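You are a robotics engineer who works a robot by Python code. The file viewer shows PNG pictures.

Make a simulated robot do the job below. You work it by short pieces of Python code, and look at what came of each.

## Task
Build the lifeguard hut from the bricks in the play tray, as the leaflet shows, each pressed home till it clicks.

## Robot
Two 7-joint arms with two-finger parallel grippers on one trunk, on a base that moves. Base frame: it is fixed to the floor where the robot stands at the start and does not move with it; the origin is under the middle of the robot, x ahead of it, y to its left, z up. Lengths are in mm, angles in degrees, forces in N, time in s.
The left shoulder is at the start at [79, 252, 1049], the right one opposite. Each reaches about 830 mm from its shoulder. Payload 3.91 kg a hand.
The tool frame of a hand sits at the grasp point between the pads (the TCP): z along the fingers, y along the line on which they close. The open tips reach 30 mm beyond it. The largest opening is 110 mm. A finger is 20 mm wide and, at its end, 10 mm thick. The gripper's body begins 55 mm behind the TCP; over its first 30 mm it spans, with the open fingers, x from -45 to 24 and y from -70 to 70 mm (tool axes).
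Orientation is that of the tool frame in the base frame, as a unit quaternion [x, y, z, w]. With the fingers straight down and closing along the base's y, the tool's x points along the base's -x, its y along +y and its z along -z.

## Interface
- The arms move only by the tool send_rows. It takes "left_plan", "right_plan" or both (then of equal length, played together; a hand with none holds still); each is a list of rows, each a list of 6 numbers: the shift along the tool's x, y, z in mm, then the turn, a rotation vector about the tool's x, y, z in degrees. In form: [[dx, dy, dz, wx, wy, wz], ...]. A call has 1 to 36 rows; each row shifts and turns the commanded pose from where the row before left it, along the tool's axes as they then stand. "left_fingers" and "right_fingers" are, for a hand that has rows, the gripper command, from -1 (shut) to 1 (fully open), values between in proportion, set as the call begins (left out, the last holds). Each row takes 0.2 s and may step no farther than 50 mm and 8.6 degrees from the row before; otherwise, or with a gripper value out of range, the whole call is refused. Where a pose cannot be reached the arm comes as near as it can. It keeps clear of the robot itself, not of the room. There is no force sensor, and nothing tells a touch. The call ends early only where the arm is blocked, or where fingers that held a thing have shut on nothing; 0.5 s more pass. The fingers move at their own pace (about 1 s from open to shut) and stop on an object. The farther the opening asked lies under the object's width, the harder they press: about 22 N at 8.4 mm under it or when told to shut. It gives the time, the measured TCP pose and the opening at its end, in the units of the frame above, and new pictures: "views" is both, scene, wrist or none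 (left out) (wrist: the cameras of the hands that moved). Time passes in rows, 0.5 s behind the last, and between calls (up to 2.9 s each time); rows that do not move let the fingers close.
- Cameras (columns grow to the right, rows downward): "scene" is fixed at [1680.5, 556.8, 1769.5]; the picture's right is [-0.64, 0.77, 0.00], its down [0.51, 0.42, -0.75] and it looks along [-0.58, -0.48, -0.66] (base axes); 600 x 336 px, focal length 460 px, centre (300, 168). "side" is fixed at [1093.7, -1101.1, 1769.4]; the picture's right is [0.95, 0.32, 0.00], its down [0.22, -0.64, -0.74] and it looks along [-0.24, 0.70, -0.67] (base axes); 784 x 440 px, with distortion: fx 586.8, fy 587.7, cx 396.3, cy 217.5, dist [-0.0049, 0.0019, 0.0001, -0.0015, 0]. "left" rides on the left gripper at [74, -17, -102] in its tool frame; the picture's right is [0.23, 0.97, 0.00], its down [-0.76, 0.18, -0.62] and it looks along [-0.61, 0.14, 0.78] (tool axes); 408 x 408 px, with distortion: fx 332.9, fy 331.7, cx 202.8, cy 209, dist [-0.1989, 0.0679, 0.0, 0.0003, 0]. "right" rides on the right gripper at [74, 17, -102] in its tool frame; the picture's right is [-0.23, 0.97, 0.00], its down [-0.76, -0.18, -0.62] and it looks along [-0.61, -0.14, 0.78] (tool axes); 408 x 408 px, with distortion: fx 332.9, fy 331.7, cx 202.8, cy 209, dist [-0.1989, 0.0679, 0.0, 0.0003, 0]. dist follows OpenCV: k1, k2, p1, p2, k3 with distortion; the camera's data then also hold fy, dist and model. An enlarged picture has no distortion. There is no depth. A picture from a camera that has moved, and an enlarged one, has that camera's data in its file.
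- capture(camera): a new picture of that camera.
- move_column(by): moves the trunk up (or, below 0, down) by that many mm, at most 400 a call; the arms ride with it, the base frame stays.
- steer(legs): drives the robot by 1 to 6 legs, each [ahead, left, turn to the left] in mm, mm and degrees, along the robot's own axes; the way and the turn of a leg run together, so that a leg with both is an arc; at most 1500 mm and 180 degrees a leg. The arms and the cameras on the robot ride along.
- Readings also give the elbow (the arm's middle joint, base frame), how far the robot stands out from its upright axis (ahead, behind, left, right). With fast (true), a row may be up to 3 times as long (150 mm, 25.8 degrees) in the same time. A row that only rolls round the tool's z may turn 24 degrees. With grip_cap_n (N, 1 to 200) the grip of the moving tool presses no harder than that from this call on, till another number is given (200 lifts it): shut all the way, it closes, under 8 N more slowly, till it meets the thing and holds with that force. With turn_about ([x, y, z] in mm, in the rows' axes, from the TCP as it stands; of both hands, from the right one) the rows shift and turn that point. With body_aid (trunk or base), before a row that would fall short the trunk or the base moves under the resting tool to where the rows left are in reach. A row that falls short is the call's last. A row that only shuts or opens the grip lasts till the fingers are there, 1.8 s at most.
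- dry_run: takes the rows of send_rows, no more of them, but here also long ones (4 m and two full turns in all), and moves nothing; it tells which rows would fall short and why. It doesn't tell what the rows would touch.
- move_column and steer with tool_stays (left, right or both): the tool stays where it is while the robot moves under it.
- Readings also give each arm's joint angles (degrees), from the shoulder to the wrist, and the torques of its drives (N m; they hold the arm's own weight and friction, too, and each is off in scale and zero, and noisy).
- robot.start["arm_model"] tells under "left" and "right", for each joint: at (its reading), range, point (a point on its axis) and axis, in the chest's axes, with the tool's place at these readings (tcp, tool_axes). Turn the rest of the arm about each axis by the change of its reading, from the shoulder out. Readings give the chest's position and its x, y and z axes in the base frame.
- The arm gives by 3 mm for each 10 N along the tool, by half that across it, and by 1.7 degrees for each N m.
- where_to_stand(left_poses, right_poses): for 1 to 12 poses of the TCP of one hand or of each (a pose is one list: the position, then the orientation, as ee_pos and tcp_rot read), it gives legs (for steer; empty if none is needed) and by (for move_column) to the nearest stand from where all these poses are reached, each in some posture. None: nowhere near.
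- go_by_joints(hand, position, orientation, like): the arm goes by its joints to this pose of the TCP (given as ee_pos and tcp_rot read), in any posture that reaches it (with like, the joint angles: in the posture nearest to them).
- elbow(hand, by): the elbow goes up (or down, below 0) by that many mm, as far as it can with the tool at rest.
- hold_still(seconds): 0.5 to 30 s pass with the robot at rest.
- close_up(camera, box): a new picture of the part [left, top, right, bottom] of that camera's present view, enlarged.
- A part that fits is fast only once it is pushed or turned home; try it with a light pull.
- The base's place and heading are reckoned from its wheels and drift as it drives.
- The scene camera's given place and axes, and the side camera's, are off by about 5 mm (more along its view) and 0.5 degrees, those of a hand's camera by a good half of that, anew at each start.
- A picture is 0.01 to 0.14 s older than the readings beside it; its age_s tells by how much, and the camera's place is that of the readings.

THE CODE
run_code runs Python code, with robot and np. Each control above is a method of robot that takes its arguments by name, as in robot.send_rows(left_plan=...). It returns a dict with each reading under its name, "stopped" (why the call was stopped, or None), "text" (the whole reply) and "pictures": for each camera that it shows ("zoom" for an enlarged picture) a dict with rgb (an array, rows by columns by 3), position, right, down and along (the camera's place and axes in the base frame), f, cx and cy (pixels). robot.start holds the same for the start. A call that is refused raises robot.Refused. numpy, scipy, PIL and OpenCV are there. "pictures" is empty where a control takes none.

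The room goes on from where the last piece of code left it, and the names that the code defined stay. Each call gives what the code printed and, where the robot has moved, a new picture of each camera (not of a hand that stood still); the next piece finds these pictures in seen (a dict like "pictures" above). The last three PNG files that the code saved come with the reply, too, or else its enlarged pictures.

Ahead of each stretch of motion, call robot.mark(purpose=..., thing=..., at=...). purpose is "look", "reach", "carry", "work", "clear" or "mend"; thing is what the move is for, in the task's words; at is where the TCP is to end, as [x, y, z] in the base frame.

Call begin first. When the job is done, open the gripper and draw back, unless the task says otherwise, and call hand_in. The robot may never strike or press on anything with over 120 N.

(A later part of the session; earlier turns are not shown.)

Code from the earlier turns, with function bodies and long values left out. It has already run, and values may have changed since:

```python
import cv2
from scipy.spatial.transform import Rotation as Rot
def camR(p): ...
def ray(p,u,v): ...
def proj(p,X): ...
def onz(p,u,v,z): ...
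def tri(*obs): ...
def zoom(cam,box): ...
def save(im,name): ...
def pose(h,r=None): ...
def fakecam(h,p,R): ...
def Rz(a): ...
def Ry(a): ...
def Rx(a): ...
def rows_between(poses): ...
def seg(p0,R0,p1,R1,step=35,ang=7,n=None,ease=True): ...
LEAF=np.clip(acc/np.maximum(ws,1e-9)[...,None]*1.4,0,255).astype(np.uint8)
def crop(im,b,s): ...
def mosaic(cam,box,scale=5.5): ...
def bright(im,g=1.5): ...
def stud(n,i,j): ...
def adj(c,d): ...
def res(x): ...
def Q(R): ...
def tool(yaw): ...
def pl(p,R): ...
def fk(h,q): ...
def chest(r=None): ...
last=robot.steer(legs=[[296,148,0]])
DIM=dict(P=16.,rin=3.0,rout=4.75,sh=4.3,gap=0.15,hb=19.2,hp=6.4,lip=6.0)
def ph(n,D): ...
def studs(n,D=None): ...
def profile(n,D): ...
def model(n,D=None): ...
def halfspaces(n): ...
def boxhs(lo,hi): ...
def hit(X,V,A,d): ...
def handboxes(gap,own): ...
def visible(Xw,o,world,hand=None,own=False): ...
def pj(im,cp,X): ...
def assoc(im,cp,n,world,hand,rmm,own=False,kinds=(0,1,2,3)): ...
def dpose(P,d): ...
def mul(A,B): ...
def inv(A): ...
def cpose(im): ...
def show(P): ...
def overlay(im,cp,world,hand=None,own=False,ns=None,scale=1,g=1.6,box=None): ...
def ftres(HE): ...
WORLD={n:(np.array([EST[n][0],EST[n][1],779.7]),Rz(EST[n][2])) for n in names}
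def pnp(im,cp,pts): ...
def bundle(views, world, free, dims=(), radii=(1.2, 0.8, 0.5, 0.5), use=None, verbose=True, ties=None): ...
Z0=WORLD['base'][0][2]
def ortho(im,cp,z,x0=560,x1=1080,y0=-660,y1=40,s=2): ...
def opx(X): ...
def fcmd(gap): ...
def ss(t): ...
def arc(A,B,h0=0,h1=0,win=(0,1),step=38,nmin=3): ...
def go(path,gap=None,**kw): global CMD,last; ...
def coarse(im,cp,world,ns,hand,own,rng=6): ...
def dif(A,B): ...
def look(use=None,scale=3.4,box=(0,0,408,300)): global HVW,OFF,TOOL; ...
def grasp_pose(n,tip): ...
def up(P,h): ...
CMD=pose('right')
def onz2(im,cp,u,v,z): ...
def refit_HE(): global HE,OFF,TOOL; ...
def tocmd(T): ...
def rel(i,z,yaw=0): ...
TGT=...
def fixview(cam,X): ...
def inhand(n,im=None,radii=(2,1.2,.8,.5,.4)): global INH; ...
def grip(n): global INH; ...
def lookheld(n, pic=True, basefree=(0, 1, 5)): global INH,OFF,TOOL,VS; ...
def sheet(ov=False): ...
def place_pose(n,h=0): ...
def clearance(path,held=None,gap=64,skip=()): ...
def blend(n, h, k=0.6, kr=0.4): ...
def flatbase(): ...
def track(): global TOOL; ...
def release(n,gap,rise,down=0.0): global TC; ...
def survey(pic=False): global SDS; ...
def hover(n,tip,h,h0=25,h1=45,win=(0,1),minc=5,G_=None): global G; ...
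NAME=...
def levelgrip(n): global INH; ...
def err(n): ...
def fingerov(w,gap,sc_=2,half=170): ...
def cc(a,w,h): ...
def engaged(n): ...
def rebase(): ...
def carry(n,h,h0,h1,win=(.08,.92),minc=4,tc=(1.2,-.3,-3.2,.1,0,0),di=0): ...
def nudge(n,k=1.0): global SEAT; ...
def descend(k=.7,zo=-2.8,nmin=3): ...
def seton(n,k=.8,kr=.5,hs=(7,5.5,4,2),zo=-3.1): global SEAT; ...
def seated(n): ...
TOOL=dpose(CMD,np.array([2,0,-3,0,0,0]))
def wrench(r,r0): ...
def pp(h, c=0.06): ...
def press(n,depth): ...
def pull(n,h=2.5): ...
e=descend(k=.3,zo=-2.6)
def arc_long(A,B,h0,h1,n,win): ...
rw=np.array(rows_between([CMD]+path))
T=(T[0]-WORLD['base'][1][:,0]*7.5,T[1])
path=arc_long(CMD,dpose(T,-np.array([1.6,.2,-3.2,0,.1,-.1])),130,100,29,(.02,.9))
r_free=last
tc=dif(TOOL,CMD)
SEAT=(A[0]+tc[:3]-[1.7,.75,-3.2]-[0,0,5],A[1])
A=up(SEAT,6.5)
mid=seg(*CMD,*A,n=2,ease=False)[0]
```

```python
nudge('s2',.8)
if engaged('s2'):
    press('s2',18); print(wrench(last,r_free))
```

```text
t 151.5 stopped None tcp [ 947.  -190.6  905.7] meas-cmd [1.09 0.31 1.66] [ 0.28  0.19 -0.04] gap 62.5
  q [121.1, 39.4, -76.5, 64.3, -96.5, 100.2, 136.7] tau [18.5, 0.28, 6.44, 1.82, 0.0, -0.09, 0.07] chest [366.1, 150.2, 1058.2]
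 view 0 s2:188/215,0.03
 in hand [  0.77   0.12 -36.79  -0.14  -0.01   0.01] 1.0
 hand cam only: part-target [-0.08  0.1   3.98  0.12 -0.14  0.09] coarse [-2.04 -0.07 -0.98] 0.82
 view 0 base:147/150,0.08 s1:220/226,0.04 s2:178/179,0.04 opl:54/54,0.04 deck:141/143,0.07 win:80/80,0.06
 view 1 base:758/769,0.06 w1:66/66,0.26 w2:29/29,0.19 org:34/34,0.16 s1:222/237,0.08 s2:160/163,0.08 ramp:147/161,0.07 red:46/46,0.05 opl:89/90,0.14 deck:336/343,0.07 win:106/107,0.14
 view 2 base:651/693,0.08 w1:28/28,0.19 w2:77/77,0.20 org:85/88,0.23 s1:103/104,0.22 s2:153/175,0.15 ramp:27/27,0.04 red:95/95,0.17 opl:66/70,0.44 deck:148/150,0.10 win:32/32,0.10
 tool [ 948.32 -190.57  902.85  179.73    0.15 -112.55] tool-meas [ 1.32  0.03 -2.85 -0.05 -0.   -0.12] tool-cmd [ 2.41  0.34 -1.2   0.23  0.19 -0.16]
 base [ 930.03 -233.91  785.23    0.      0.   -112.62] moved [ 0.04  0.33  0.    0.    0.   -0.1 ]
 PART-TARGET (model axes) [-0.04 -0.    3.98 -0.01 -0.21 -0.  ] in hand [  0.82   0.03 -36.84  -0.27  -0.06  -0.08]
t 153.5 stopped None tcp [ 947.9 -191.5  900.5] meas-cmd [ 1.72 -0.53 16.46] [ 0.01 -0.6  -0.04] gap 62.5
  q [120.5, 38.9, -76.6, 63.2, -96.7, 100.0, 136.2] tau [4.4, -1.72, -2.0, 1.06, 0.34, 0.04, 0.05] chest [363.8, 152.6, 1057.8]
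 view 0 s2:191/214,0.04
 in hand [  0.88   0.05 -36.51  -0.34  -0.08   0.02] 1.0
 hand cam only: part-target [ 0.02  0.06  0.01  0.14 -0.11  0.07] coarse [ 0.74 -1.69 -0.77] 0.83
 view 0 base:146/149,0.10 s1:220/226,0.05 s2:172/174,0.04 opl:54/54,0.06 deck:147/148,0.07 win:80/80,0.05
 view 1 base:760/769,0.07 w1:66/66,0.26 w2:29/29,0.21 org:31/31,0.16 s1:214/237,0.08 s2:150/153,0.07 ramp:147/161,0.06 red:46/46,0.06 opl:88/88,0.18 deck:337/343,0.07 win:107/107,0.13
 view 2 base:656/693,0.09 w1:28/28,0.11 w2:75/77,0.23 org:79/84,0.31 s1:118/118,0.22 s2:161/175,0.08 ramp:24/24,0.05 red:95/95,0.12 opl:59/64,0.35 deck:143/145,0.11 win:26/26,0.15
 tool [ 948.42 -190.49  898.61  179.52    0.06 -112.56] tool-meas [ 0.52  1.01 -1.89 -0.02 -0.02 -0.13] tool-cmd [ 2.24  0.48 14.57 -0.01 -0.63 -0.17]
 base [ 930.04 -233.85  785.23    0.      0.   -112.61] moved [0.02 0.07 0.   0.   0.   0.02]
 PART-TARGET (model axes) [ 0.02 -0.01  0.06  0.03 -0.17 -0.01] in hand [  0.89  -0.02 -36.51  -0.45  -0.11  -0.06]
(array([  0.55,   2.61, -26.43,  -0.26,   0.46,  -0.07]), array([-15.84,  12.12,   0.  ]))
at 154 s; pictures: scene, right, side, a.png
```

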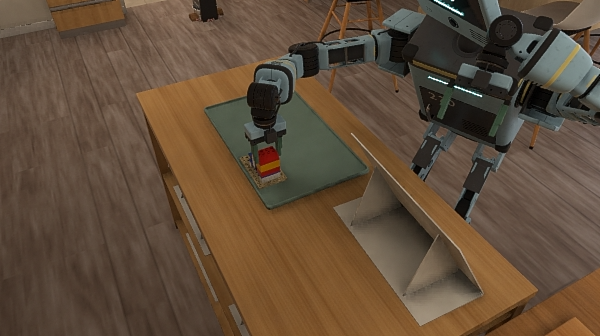

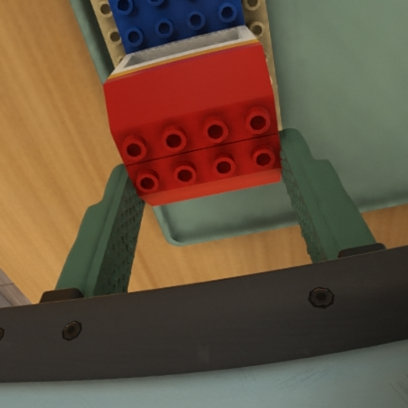

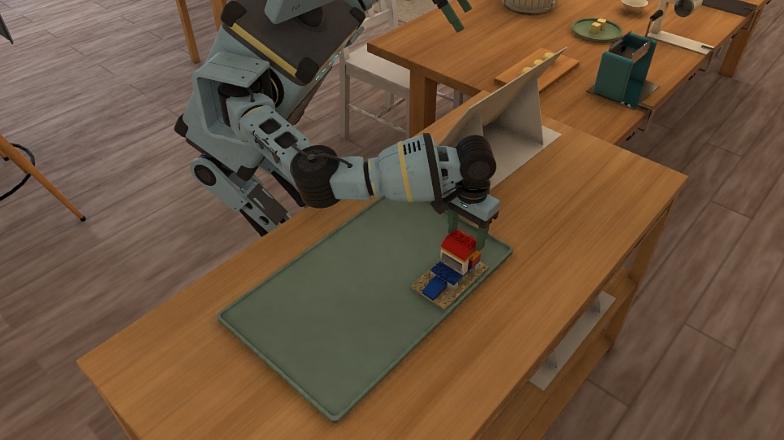

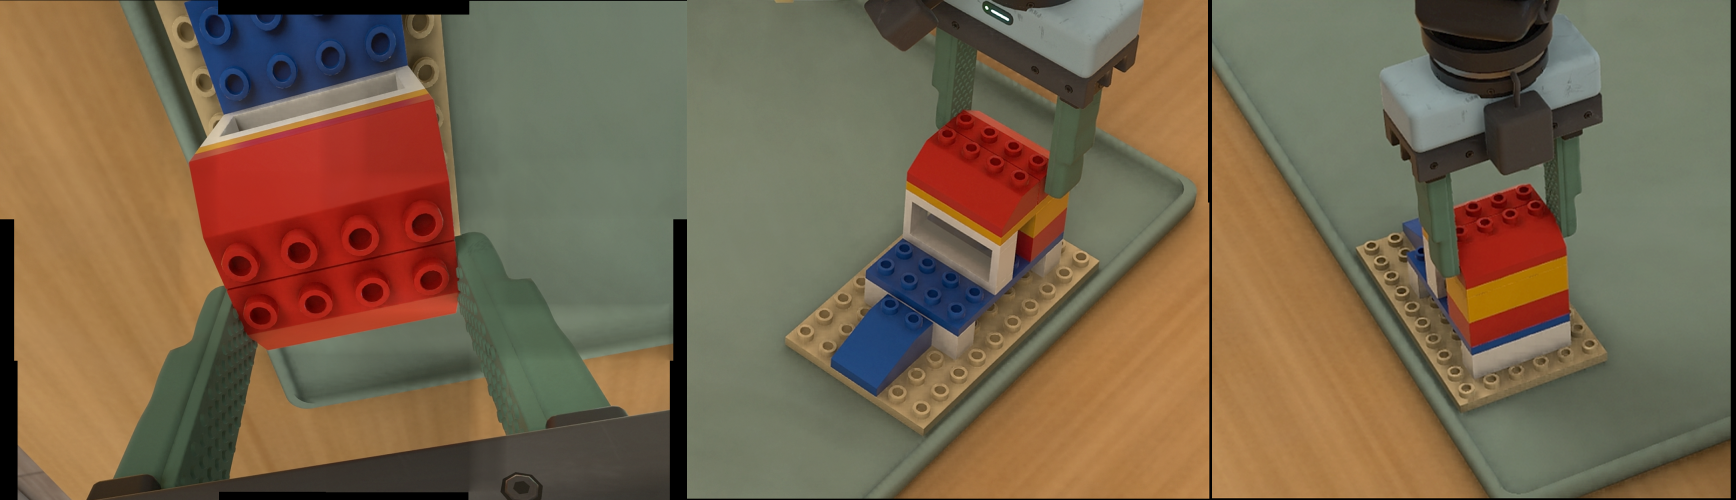

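```python
pull('s2',2.3)
assert seated('s2') and WORLD['base'][0][2]-Z0>.6
release('s2',110,34,down=-.5); rebase()
v=look()
ctr=WORLD['base'][0]+[0,0,45]; VS=[v,fixview('side',ctr),fixview('scene',ctr)]
W2=dict(WORLD); z0=DIM['z0']; DIM['z0']=0.1
for w in VS: w['hand']=(*TOOL,110)
bundle(VS,W2,{n:range(6) for n in('deck','ramp','s1','s2')},radii=(.8,.6,.4))
DIM['z0']=z0
for n in('deck','ramp','s1','s2'): print(n,show(mul(inv(mul(W2['base'],TGT[n])),W2[n])))
def cr(w,s,hw,hh):
    u=pj(w['im'],w['cp'],ctr[None])[0].astype(int); im=bright(w['im']['rgb'],1.4)[max(0,u[1]-hh):u[1]+hh,max(0,u[0]-hw):u[0]+hw]
    return cv2.resize(im,None,fx=s,fy=s,interpolation=cv2.INTER_CUBIC)
save(cr(VS[1],2.2,260,270),'a.png'); save(cr(VS[2],3,180,200),'b.png')
```

```text
t 154.5 stopped None tcp [ 948.3 -190.5  903.6] meas-cmd [ 2.39  0.41 -0.74] [-0.07  0.1  -0.2 ] gap 62.5
  q [120.9, 39.5, -76.5, 64.8, -96.9, 100.3, 137.2] tau [19.89, 0.53, 6.59, 1.79, -0.11, 0.01, 0.07] chest [365.4, 151.3, 1058.1]
 view 0 s2:188/214,0.04
 in hand [  0.88   0.06 -36.5   -0.33  -0.08   0.02] 1.0
 base moved in side view [-0.53  1.54  1.77] 0.86065274
 hand cam only: part-target [ 0.02  0.06  0.02  0.14 -0.1   0.06] coarse [1.53 0.05 0.74] 0.86
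 view 0 base:146/149,0.11 s1:222/226,0.05 s2:173/174,0.03 opl:54/54,0.06 deck:147/148,0.07 win:80/80,0.04
 view 1 base:754/768,0.06 w1:65/66,0.25 w2:29/30,0.19 org:31/31,0.17 s1:219/237,0.08 s2:152/153,0.10 ramp:149/161,0.06 red:46/46,0.05 opl:87/88,0.16 deck:336/343,0.08 win:107/107,0.14
 view 2 base:659/693,0.08 w1:28/28,0.17 w2:77/77,0.20 org:78/84,0.27 s1:113/115,0.22 s2:155/174,0.08 ramp:26/26,0.05 red:95/95,0.12 opl:58/64,0.38 deck:150/150,0.10 win:30/30,0.11
 tool [ 947.64 -189.78  901.57  179.88   -0.13 -112.56] tool-meas [-0.66  0.72 -2.03 -0.01  0.07  0.03] tool-cmd [ 1.73  1.13 -2.77 -0.08  0.17 -0.17]
 base [ 929.76 -233.74  788.33    0.35   -0.19 -112.6 ] moved [-0.28  0.11  3.1  -0.3  -0.25  0.  ]
 PART-TARGET (model axes) [ 0.03 -0.03  0.08 -0.04 -0.18 -0.06] in hand [  0.9   -0.03 -36.52  -0.51  -0.12  -0.1 ]
t 155.2 stopped None tcp [ 947.3 -190.7  901.2] meas-cmd [ 1.39  0.21 -0.34] [-0.07  0.1  -0.2 ] gap 62.5
  q [120.6, 39.5, -76.5, 64.8, -96.9, 100.1, 137.2] tau [19.03, 0.37, 6.71, 1.78, -0.05, -0.07, 0.0] chest [365.4, 151.2, 1058.2]
t 157.1 stopped None tcp [ 949.1 -191.7  936.9] meas-cmd [ 3.19 -0.79  1.36] [-0.07  0.1  -0.04] gap 109.6
  q [123.9, 38.4, -75.7, 62.8, -96.3, 103.5, 136.4] tau [19.53, -0.83, 6.61, 1.89, 0.03, 0.06, 0.08] chest [365.3, 151.3, 1058.2]
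 base [ 929.65 -233.82  785.23    0.      0.   -112.5 ] moved [-0.11 -0.09  0.    0.    0.    0.11]
 view 0 base:165/167,0.10 s1:226/226,0.05 s2:196/197,0.05 opl:54/54,0.05 deck:120/120,0.07 win:80/80,0.04
 coarse [ 0.1  -1.23 -0.75] 0.85 tool [ 948.85 -189.92  933.82  179.88   -0.05 -112.5 ] tool-meas [-0.25  1.78 -3.08  0.07  0.03 -0.07] tool-cmd [ 2.94  0.99 -1.73 -0.01  0.13 -0.11] mount [  72.44   18.74 -100.46  -38.67    0.08  103.15]
 view 0 base:165/168,0.10 s1:226/226,0.05 s2:196/197,0.05 opl:54/54,0.02 deck:120/120,0.06 win:80/80,0.03
 view 1 base:759/769,0.08 w1:67/67,0.25 w2:27/29,0.20 org:41/42,0.07 s1:220/237,0.12 s2:202/204,0.11 ramp:101/112,0.04 red:42/42,0.05 opl:105/106,0.22 deck:338/343,0.07 win:107/107,0.13
 view 2 base:632/669,0.08 w1:28/28,0.16 w2:72/73,0.29 org:86/95,0.22 s1:187/190,0.18 s2:219/231,0.10 red:95/95,0.13 opl:98/106,0.33 deck:149/150,0.10 win:44/44,0.13
deck [-0.07  0.04  0.16  0.    0.32 -0.02]
ramp [-1.61 -1.14 -2.31  0.01 -0.18  0.04]
s1 [ 0.02  0.08  0.04  0.06  0.07 -0.09]
s2 [-0.07 -0.11  0.12 -0.02 -0.01 -0.06]
at 157 s; pictures: scene, right, side, a.png, b.png
```

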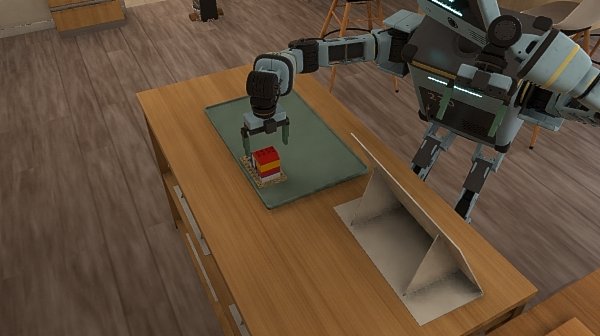

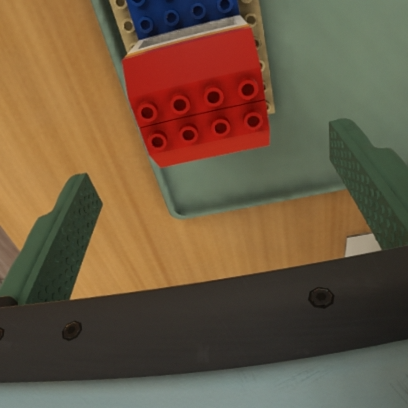

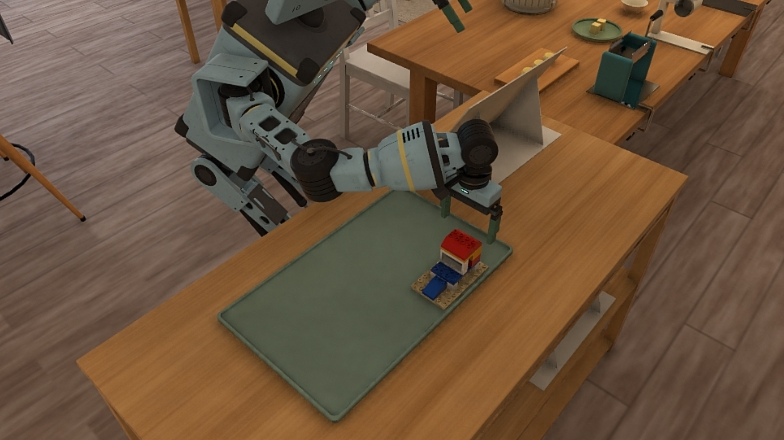

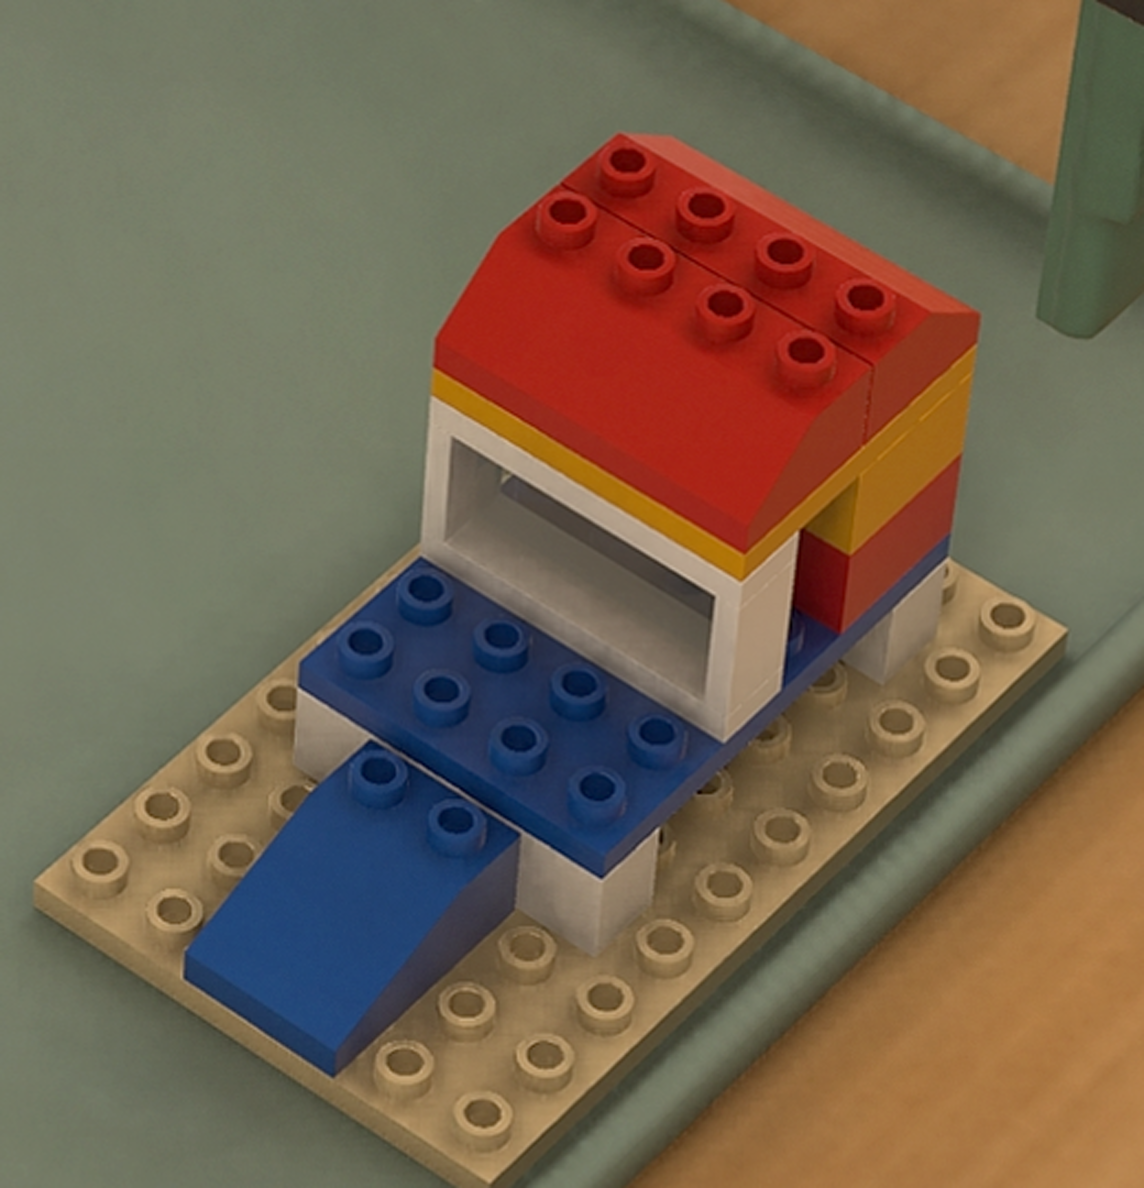

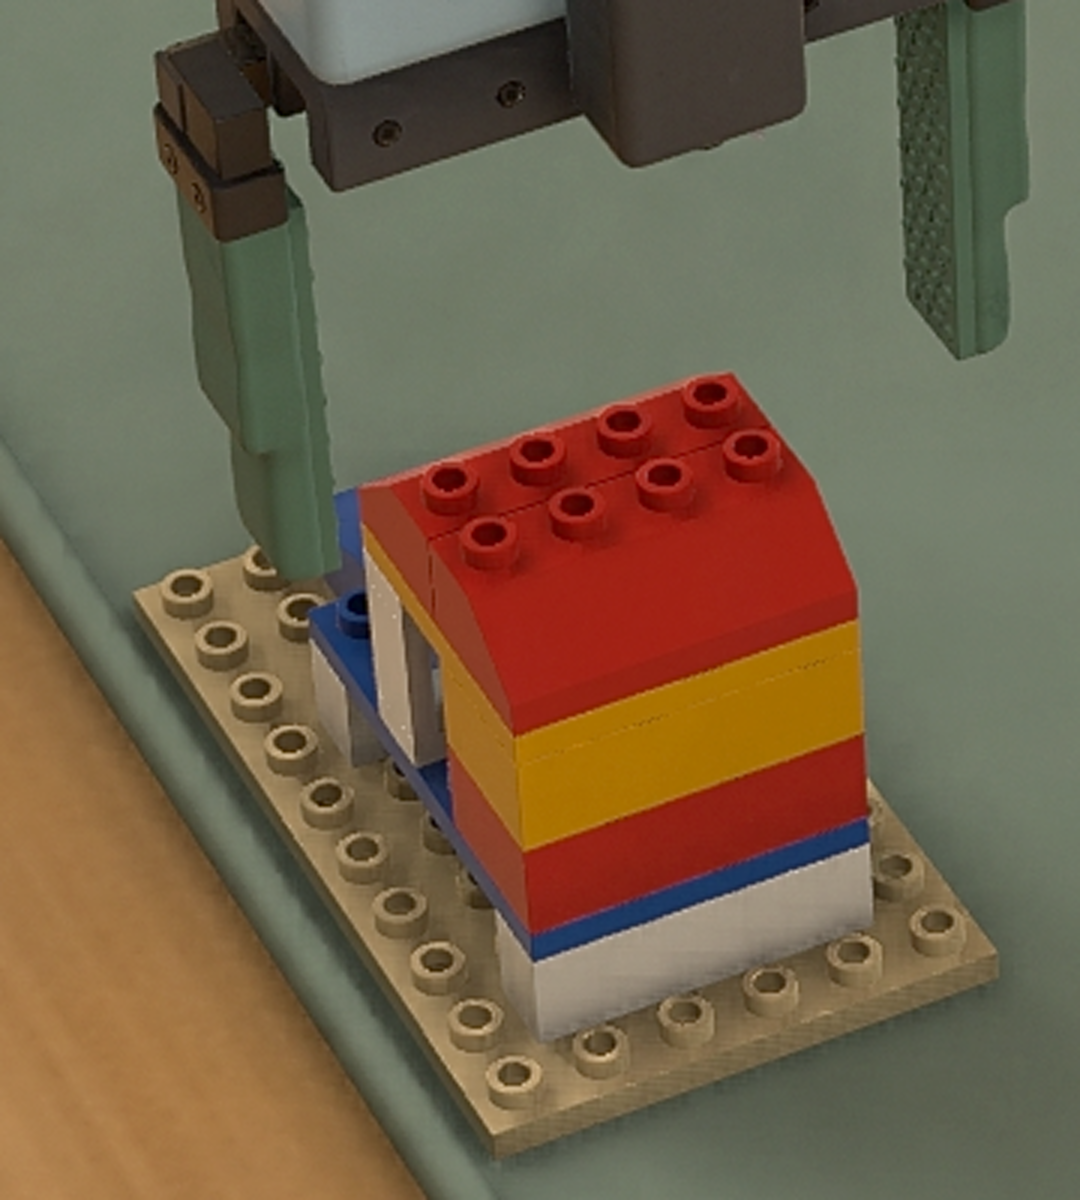

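```python
E=(np.array([770,-200,1030.]),CMD[1]); path=arc(CMD,E,50,0)
assert clearance(path,None,110)>10
t=robot.dry_run(right_plan=rows_between([CMD]+path))['text']; assert t.startswith('every row'),t
robot.mark(purpose='clear',thing='lifeguard hut',at=E[0].tolist())
go(path); track(); rebase()
VS=[fixview('side',ctr),fixview('scene',ctr)]
W2=dict(WORLD); DIM['z0']=0.1
bundle(VS,W2,{n:range(6) for n in('deck','ramp','s1','s2')},radii=(.8,.6,.4)); DIM['z0']=z0
for n in('deck','ramp','s1','s2'): print(n,show(mul(inv(mul(W2['base'],TGT[n])),W2[n])))
a=cr(VS[0],1.2,270,270); b=cv2.resize(LEAF[896:1270,236:622],(a.shape[0],a.shape[0]),interpolation=cv2.INTER_CUBIC)
save(np.hstack([a,b]),'a.png')
```

```text
clearance s2:30.6 s2:36.9 s1:45.3 s1:59 s1:73.8 s1:87.2 s1:99.5 s1:113 s1:123.3 s1:128.4
t 159.3 stopped None tcp [ 772.  -197.7 1031.7] meas-cmd [2.  2.3 1.7] [-0.01  0.   -0.2 ] gap 109.6
  q [145.2, 62.8, -87.1, 105.2, -73.8, 108.8, 158.0] tau [12.54, -4.52, 6.9, -0.87, 0.15, 0.1, 0.04] chest [365.4, 151.3, 1057.6]
 base [ 929.65 -233.82  785.23    0.      0.   -112.5 ] moved [ 0.  0.  0.  0.  0. -0.]
 view 0 base:761/769,0.07 w1:66/66,0.24 w2:28/29,0.18 org:41/42,0.09 s1:226/237,0.10 s2:199/202,0.09 ramp:137/150,0.06 red:42/42,0.06 opl:105/106,0.22 deck:336/343,0.07 win:107/107,0.13
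 view 1 base:654/693,0.08 w1:28/28,0.17 w2:72/73,0.29 org:86/95,0.21 s1:183/186,0.17 s2:217/231,0.12 ramp:35/36,0.10 red:95/95,0.12 opl:90/98,0.33 deck:149/150,0.09 win:42/42,0.13
deck [-0.03  0.05  0.16  0.05  0.28 -0.02]
ramp [-0.02 -0.06 -0.21  0.12 -0.68  0.12]
s1 [-0.12  0.15  0.04  0.17  0.36 -0.18]
s2 [-0.02 -0.2   0.18 -0.08 -0.18 -0.04]
at 159 s; pictures: scene, right, side, a.png
```

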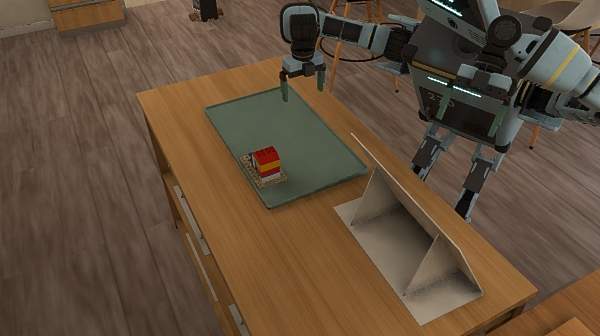

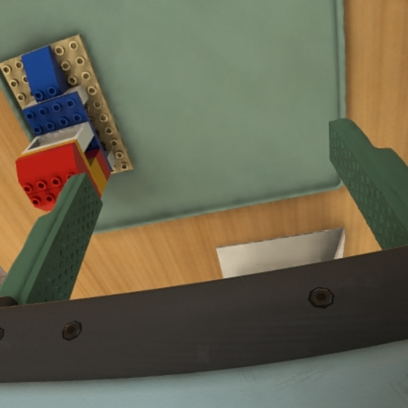

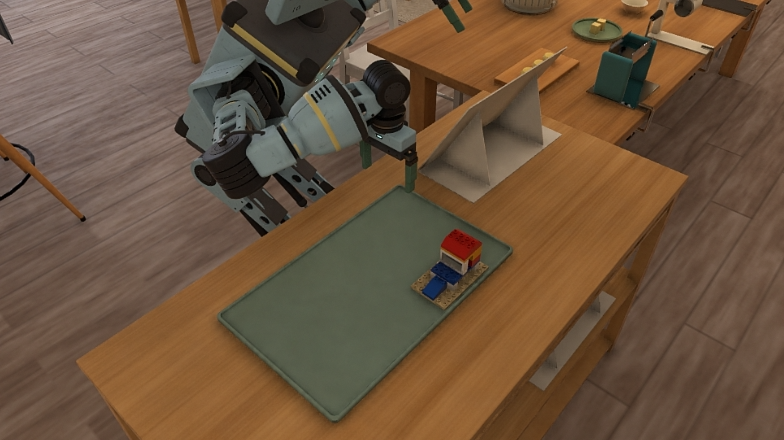

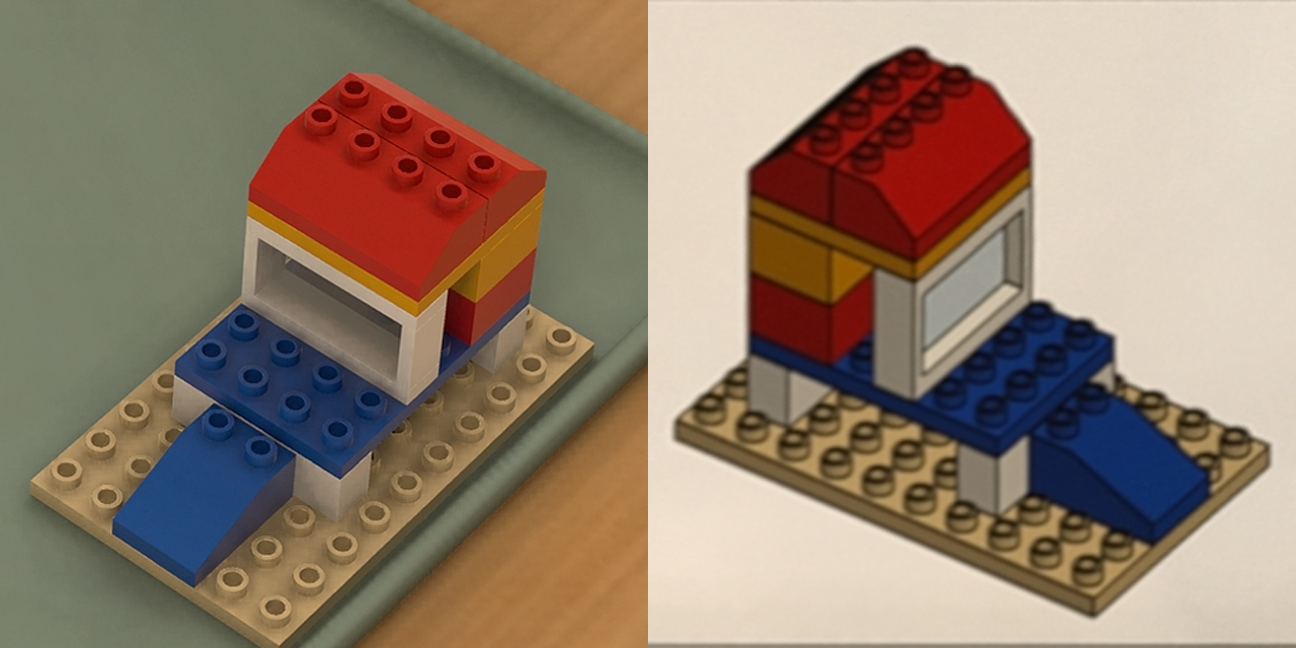

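Request:
hand_in()

```text
Handed in.
```

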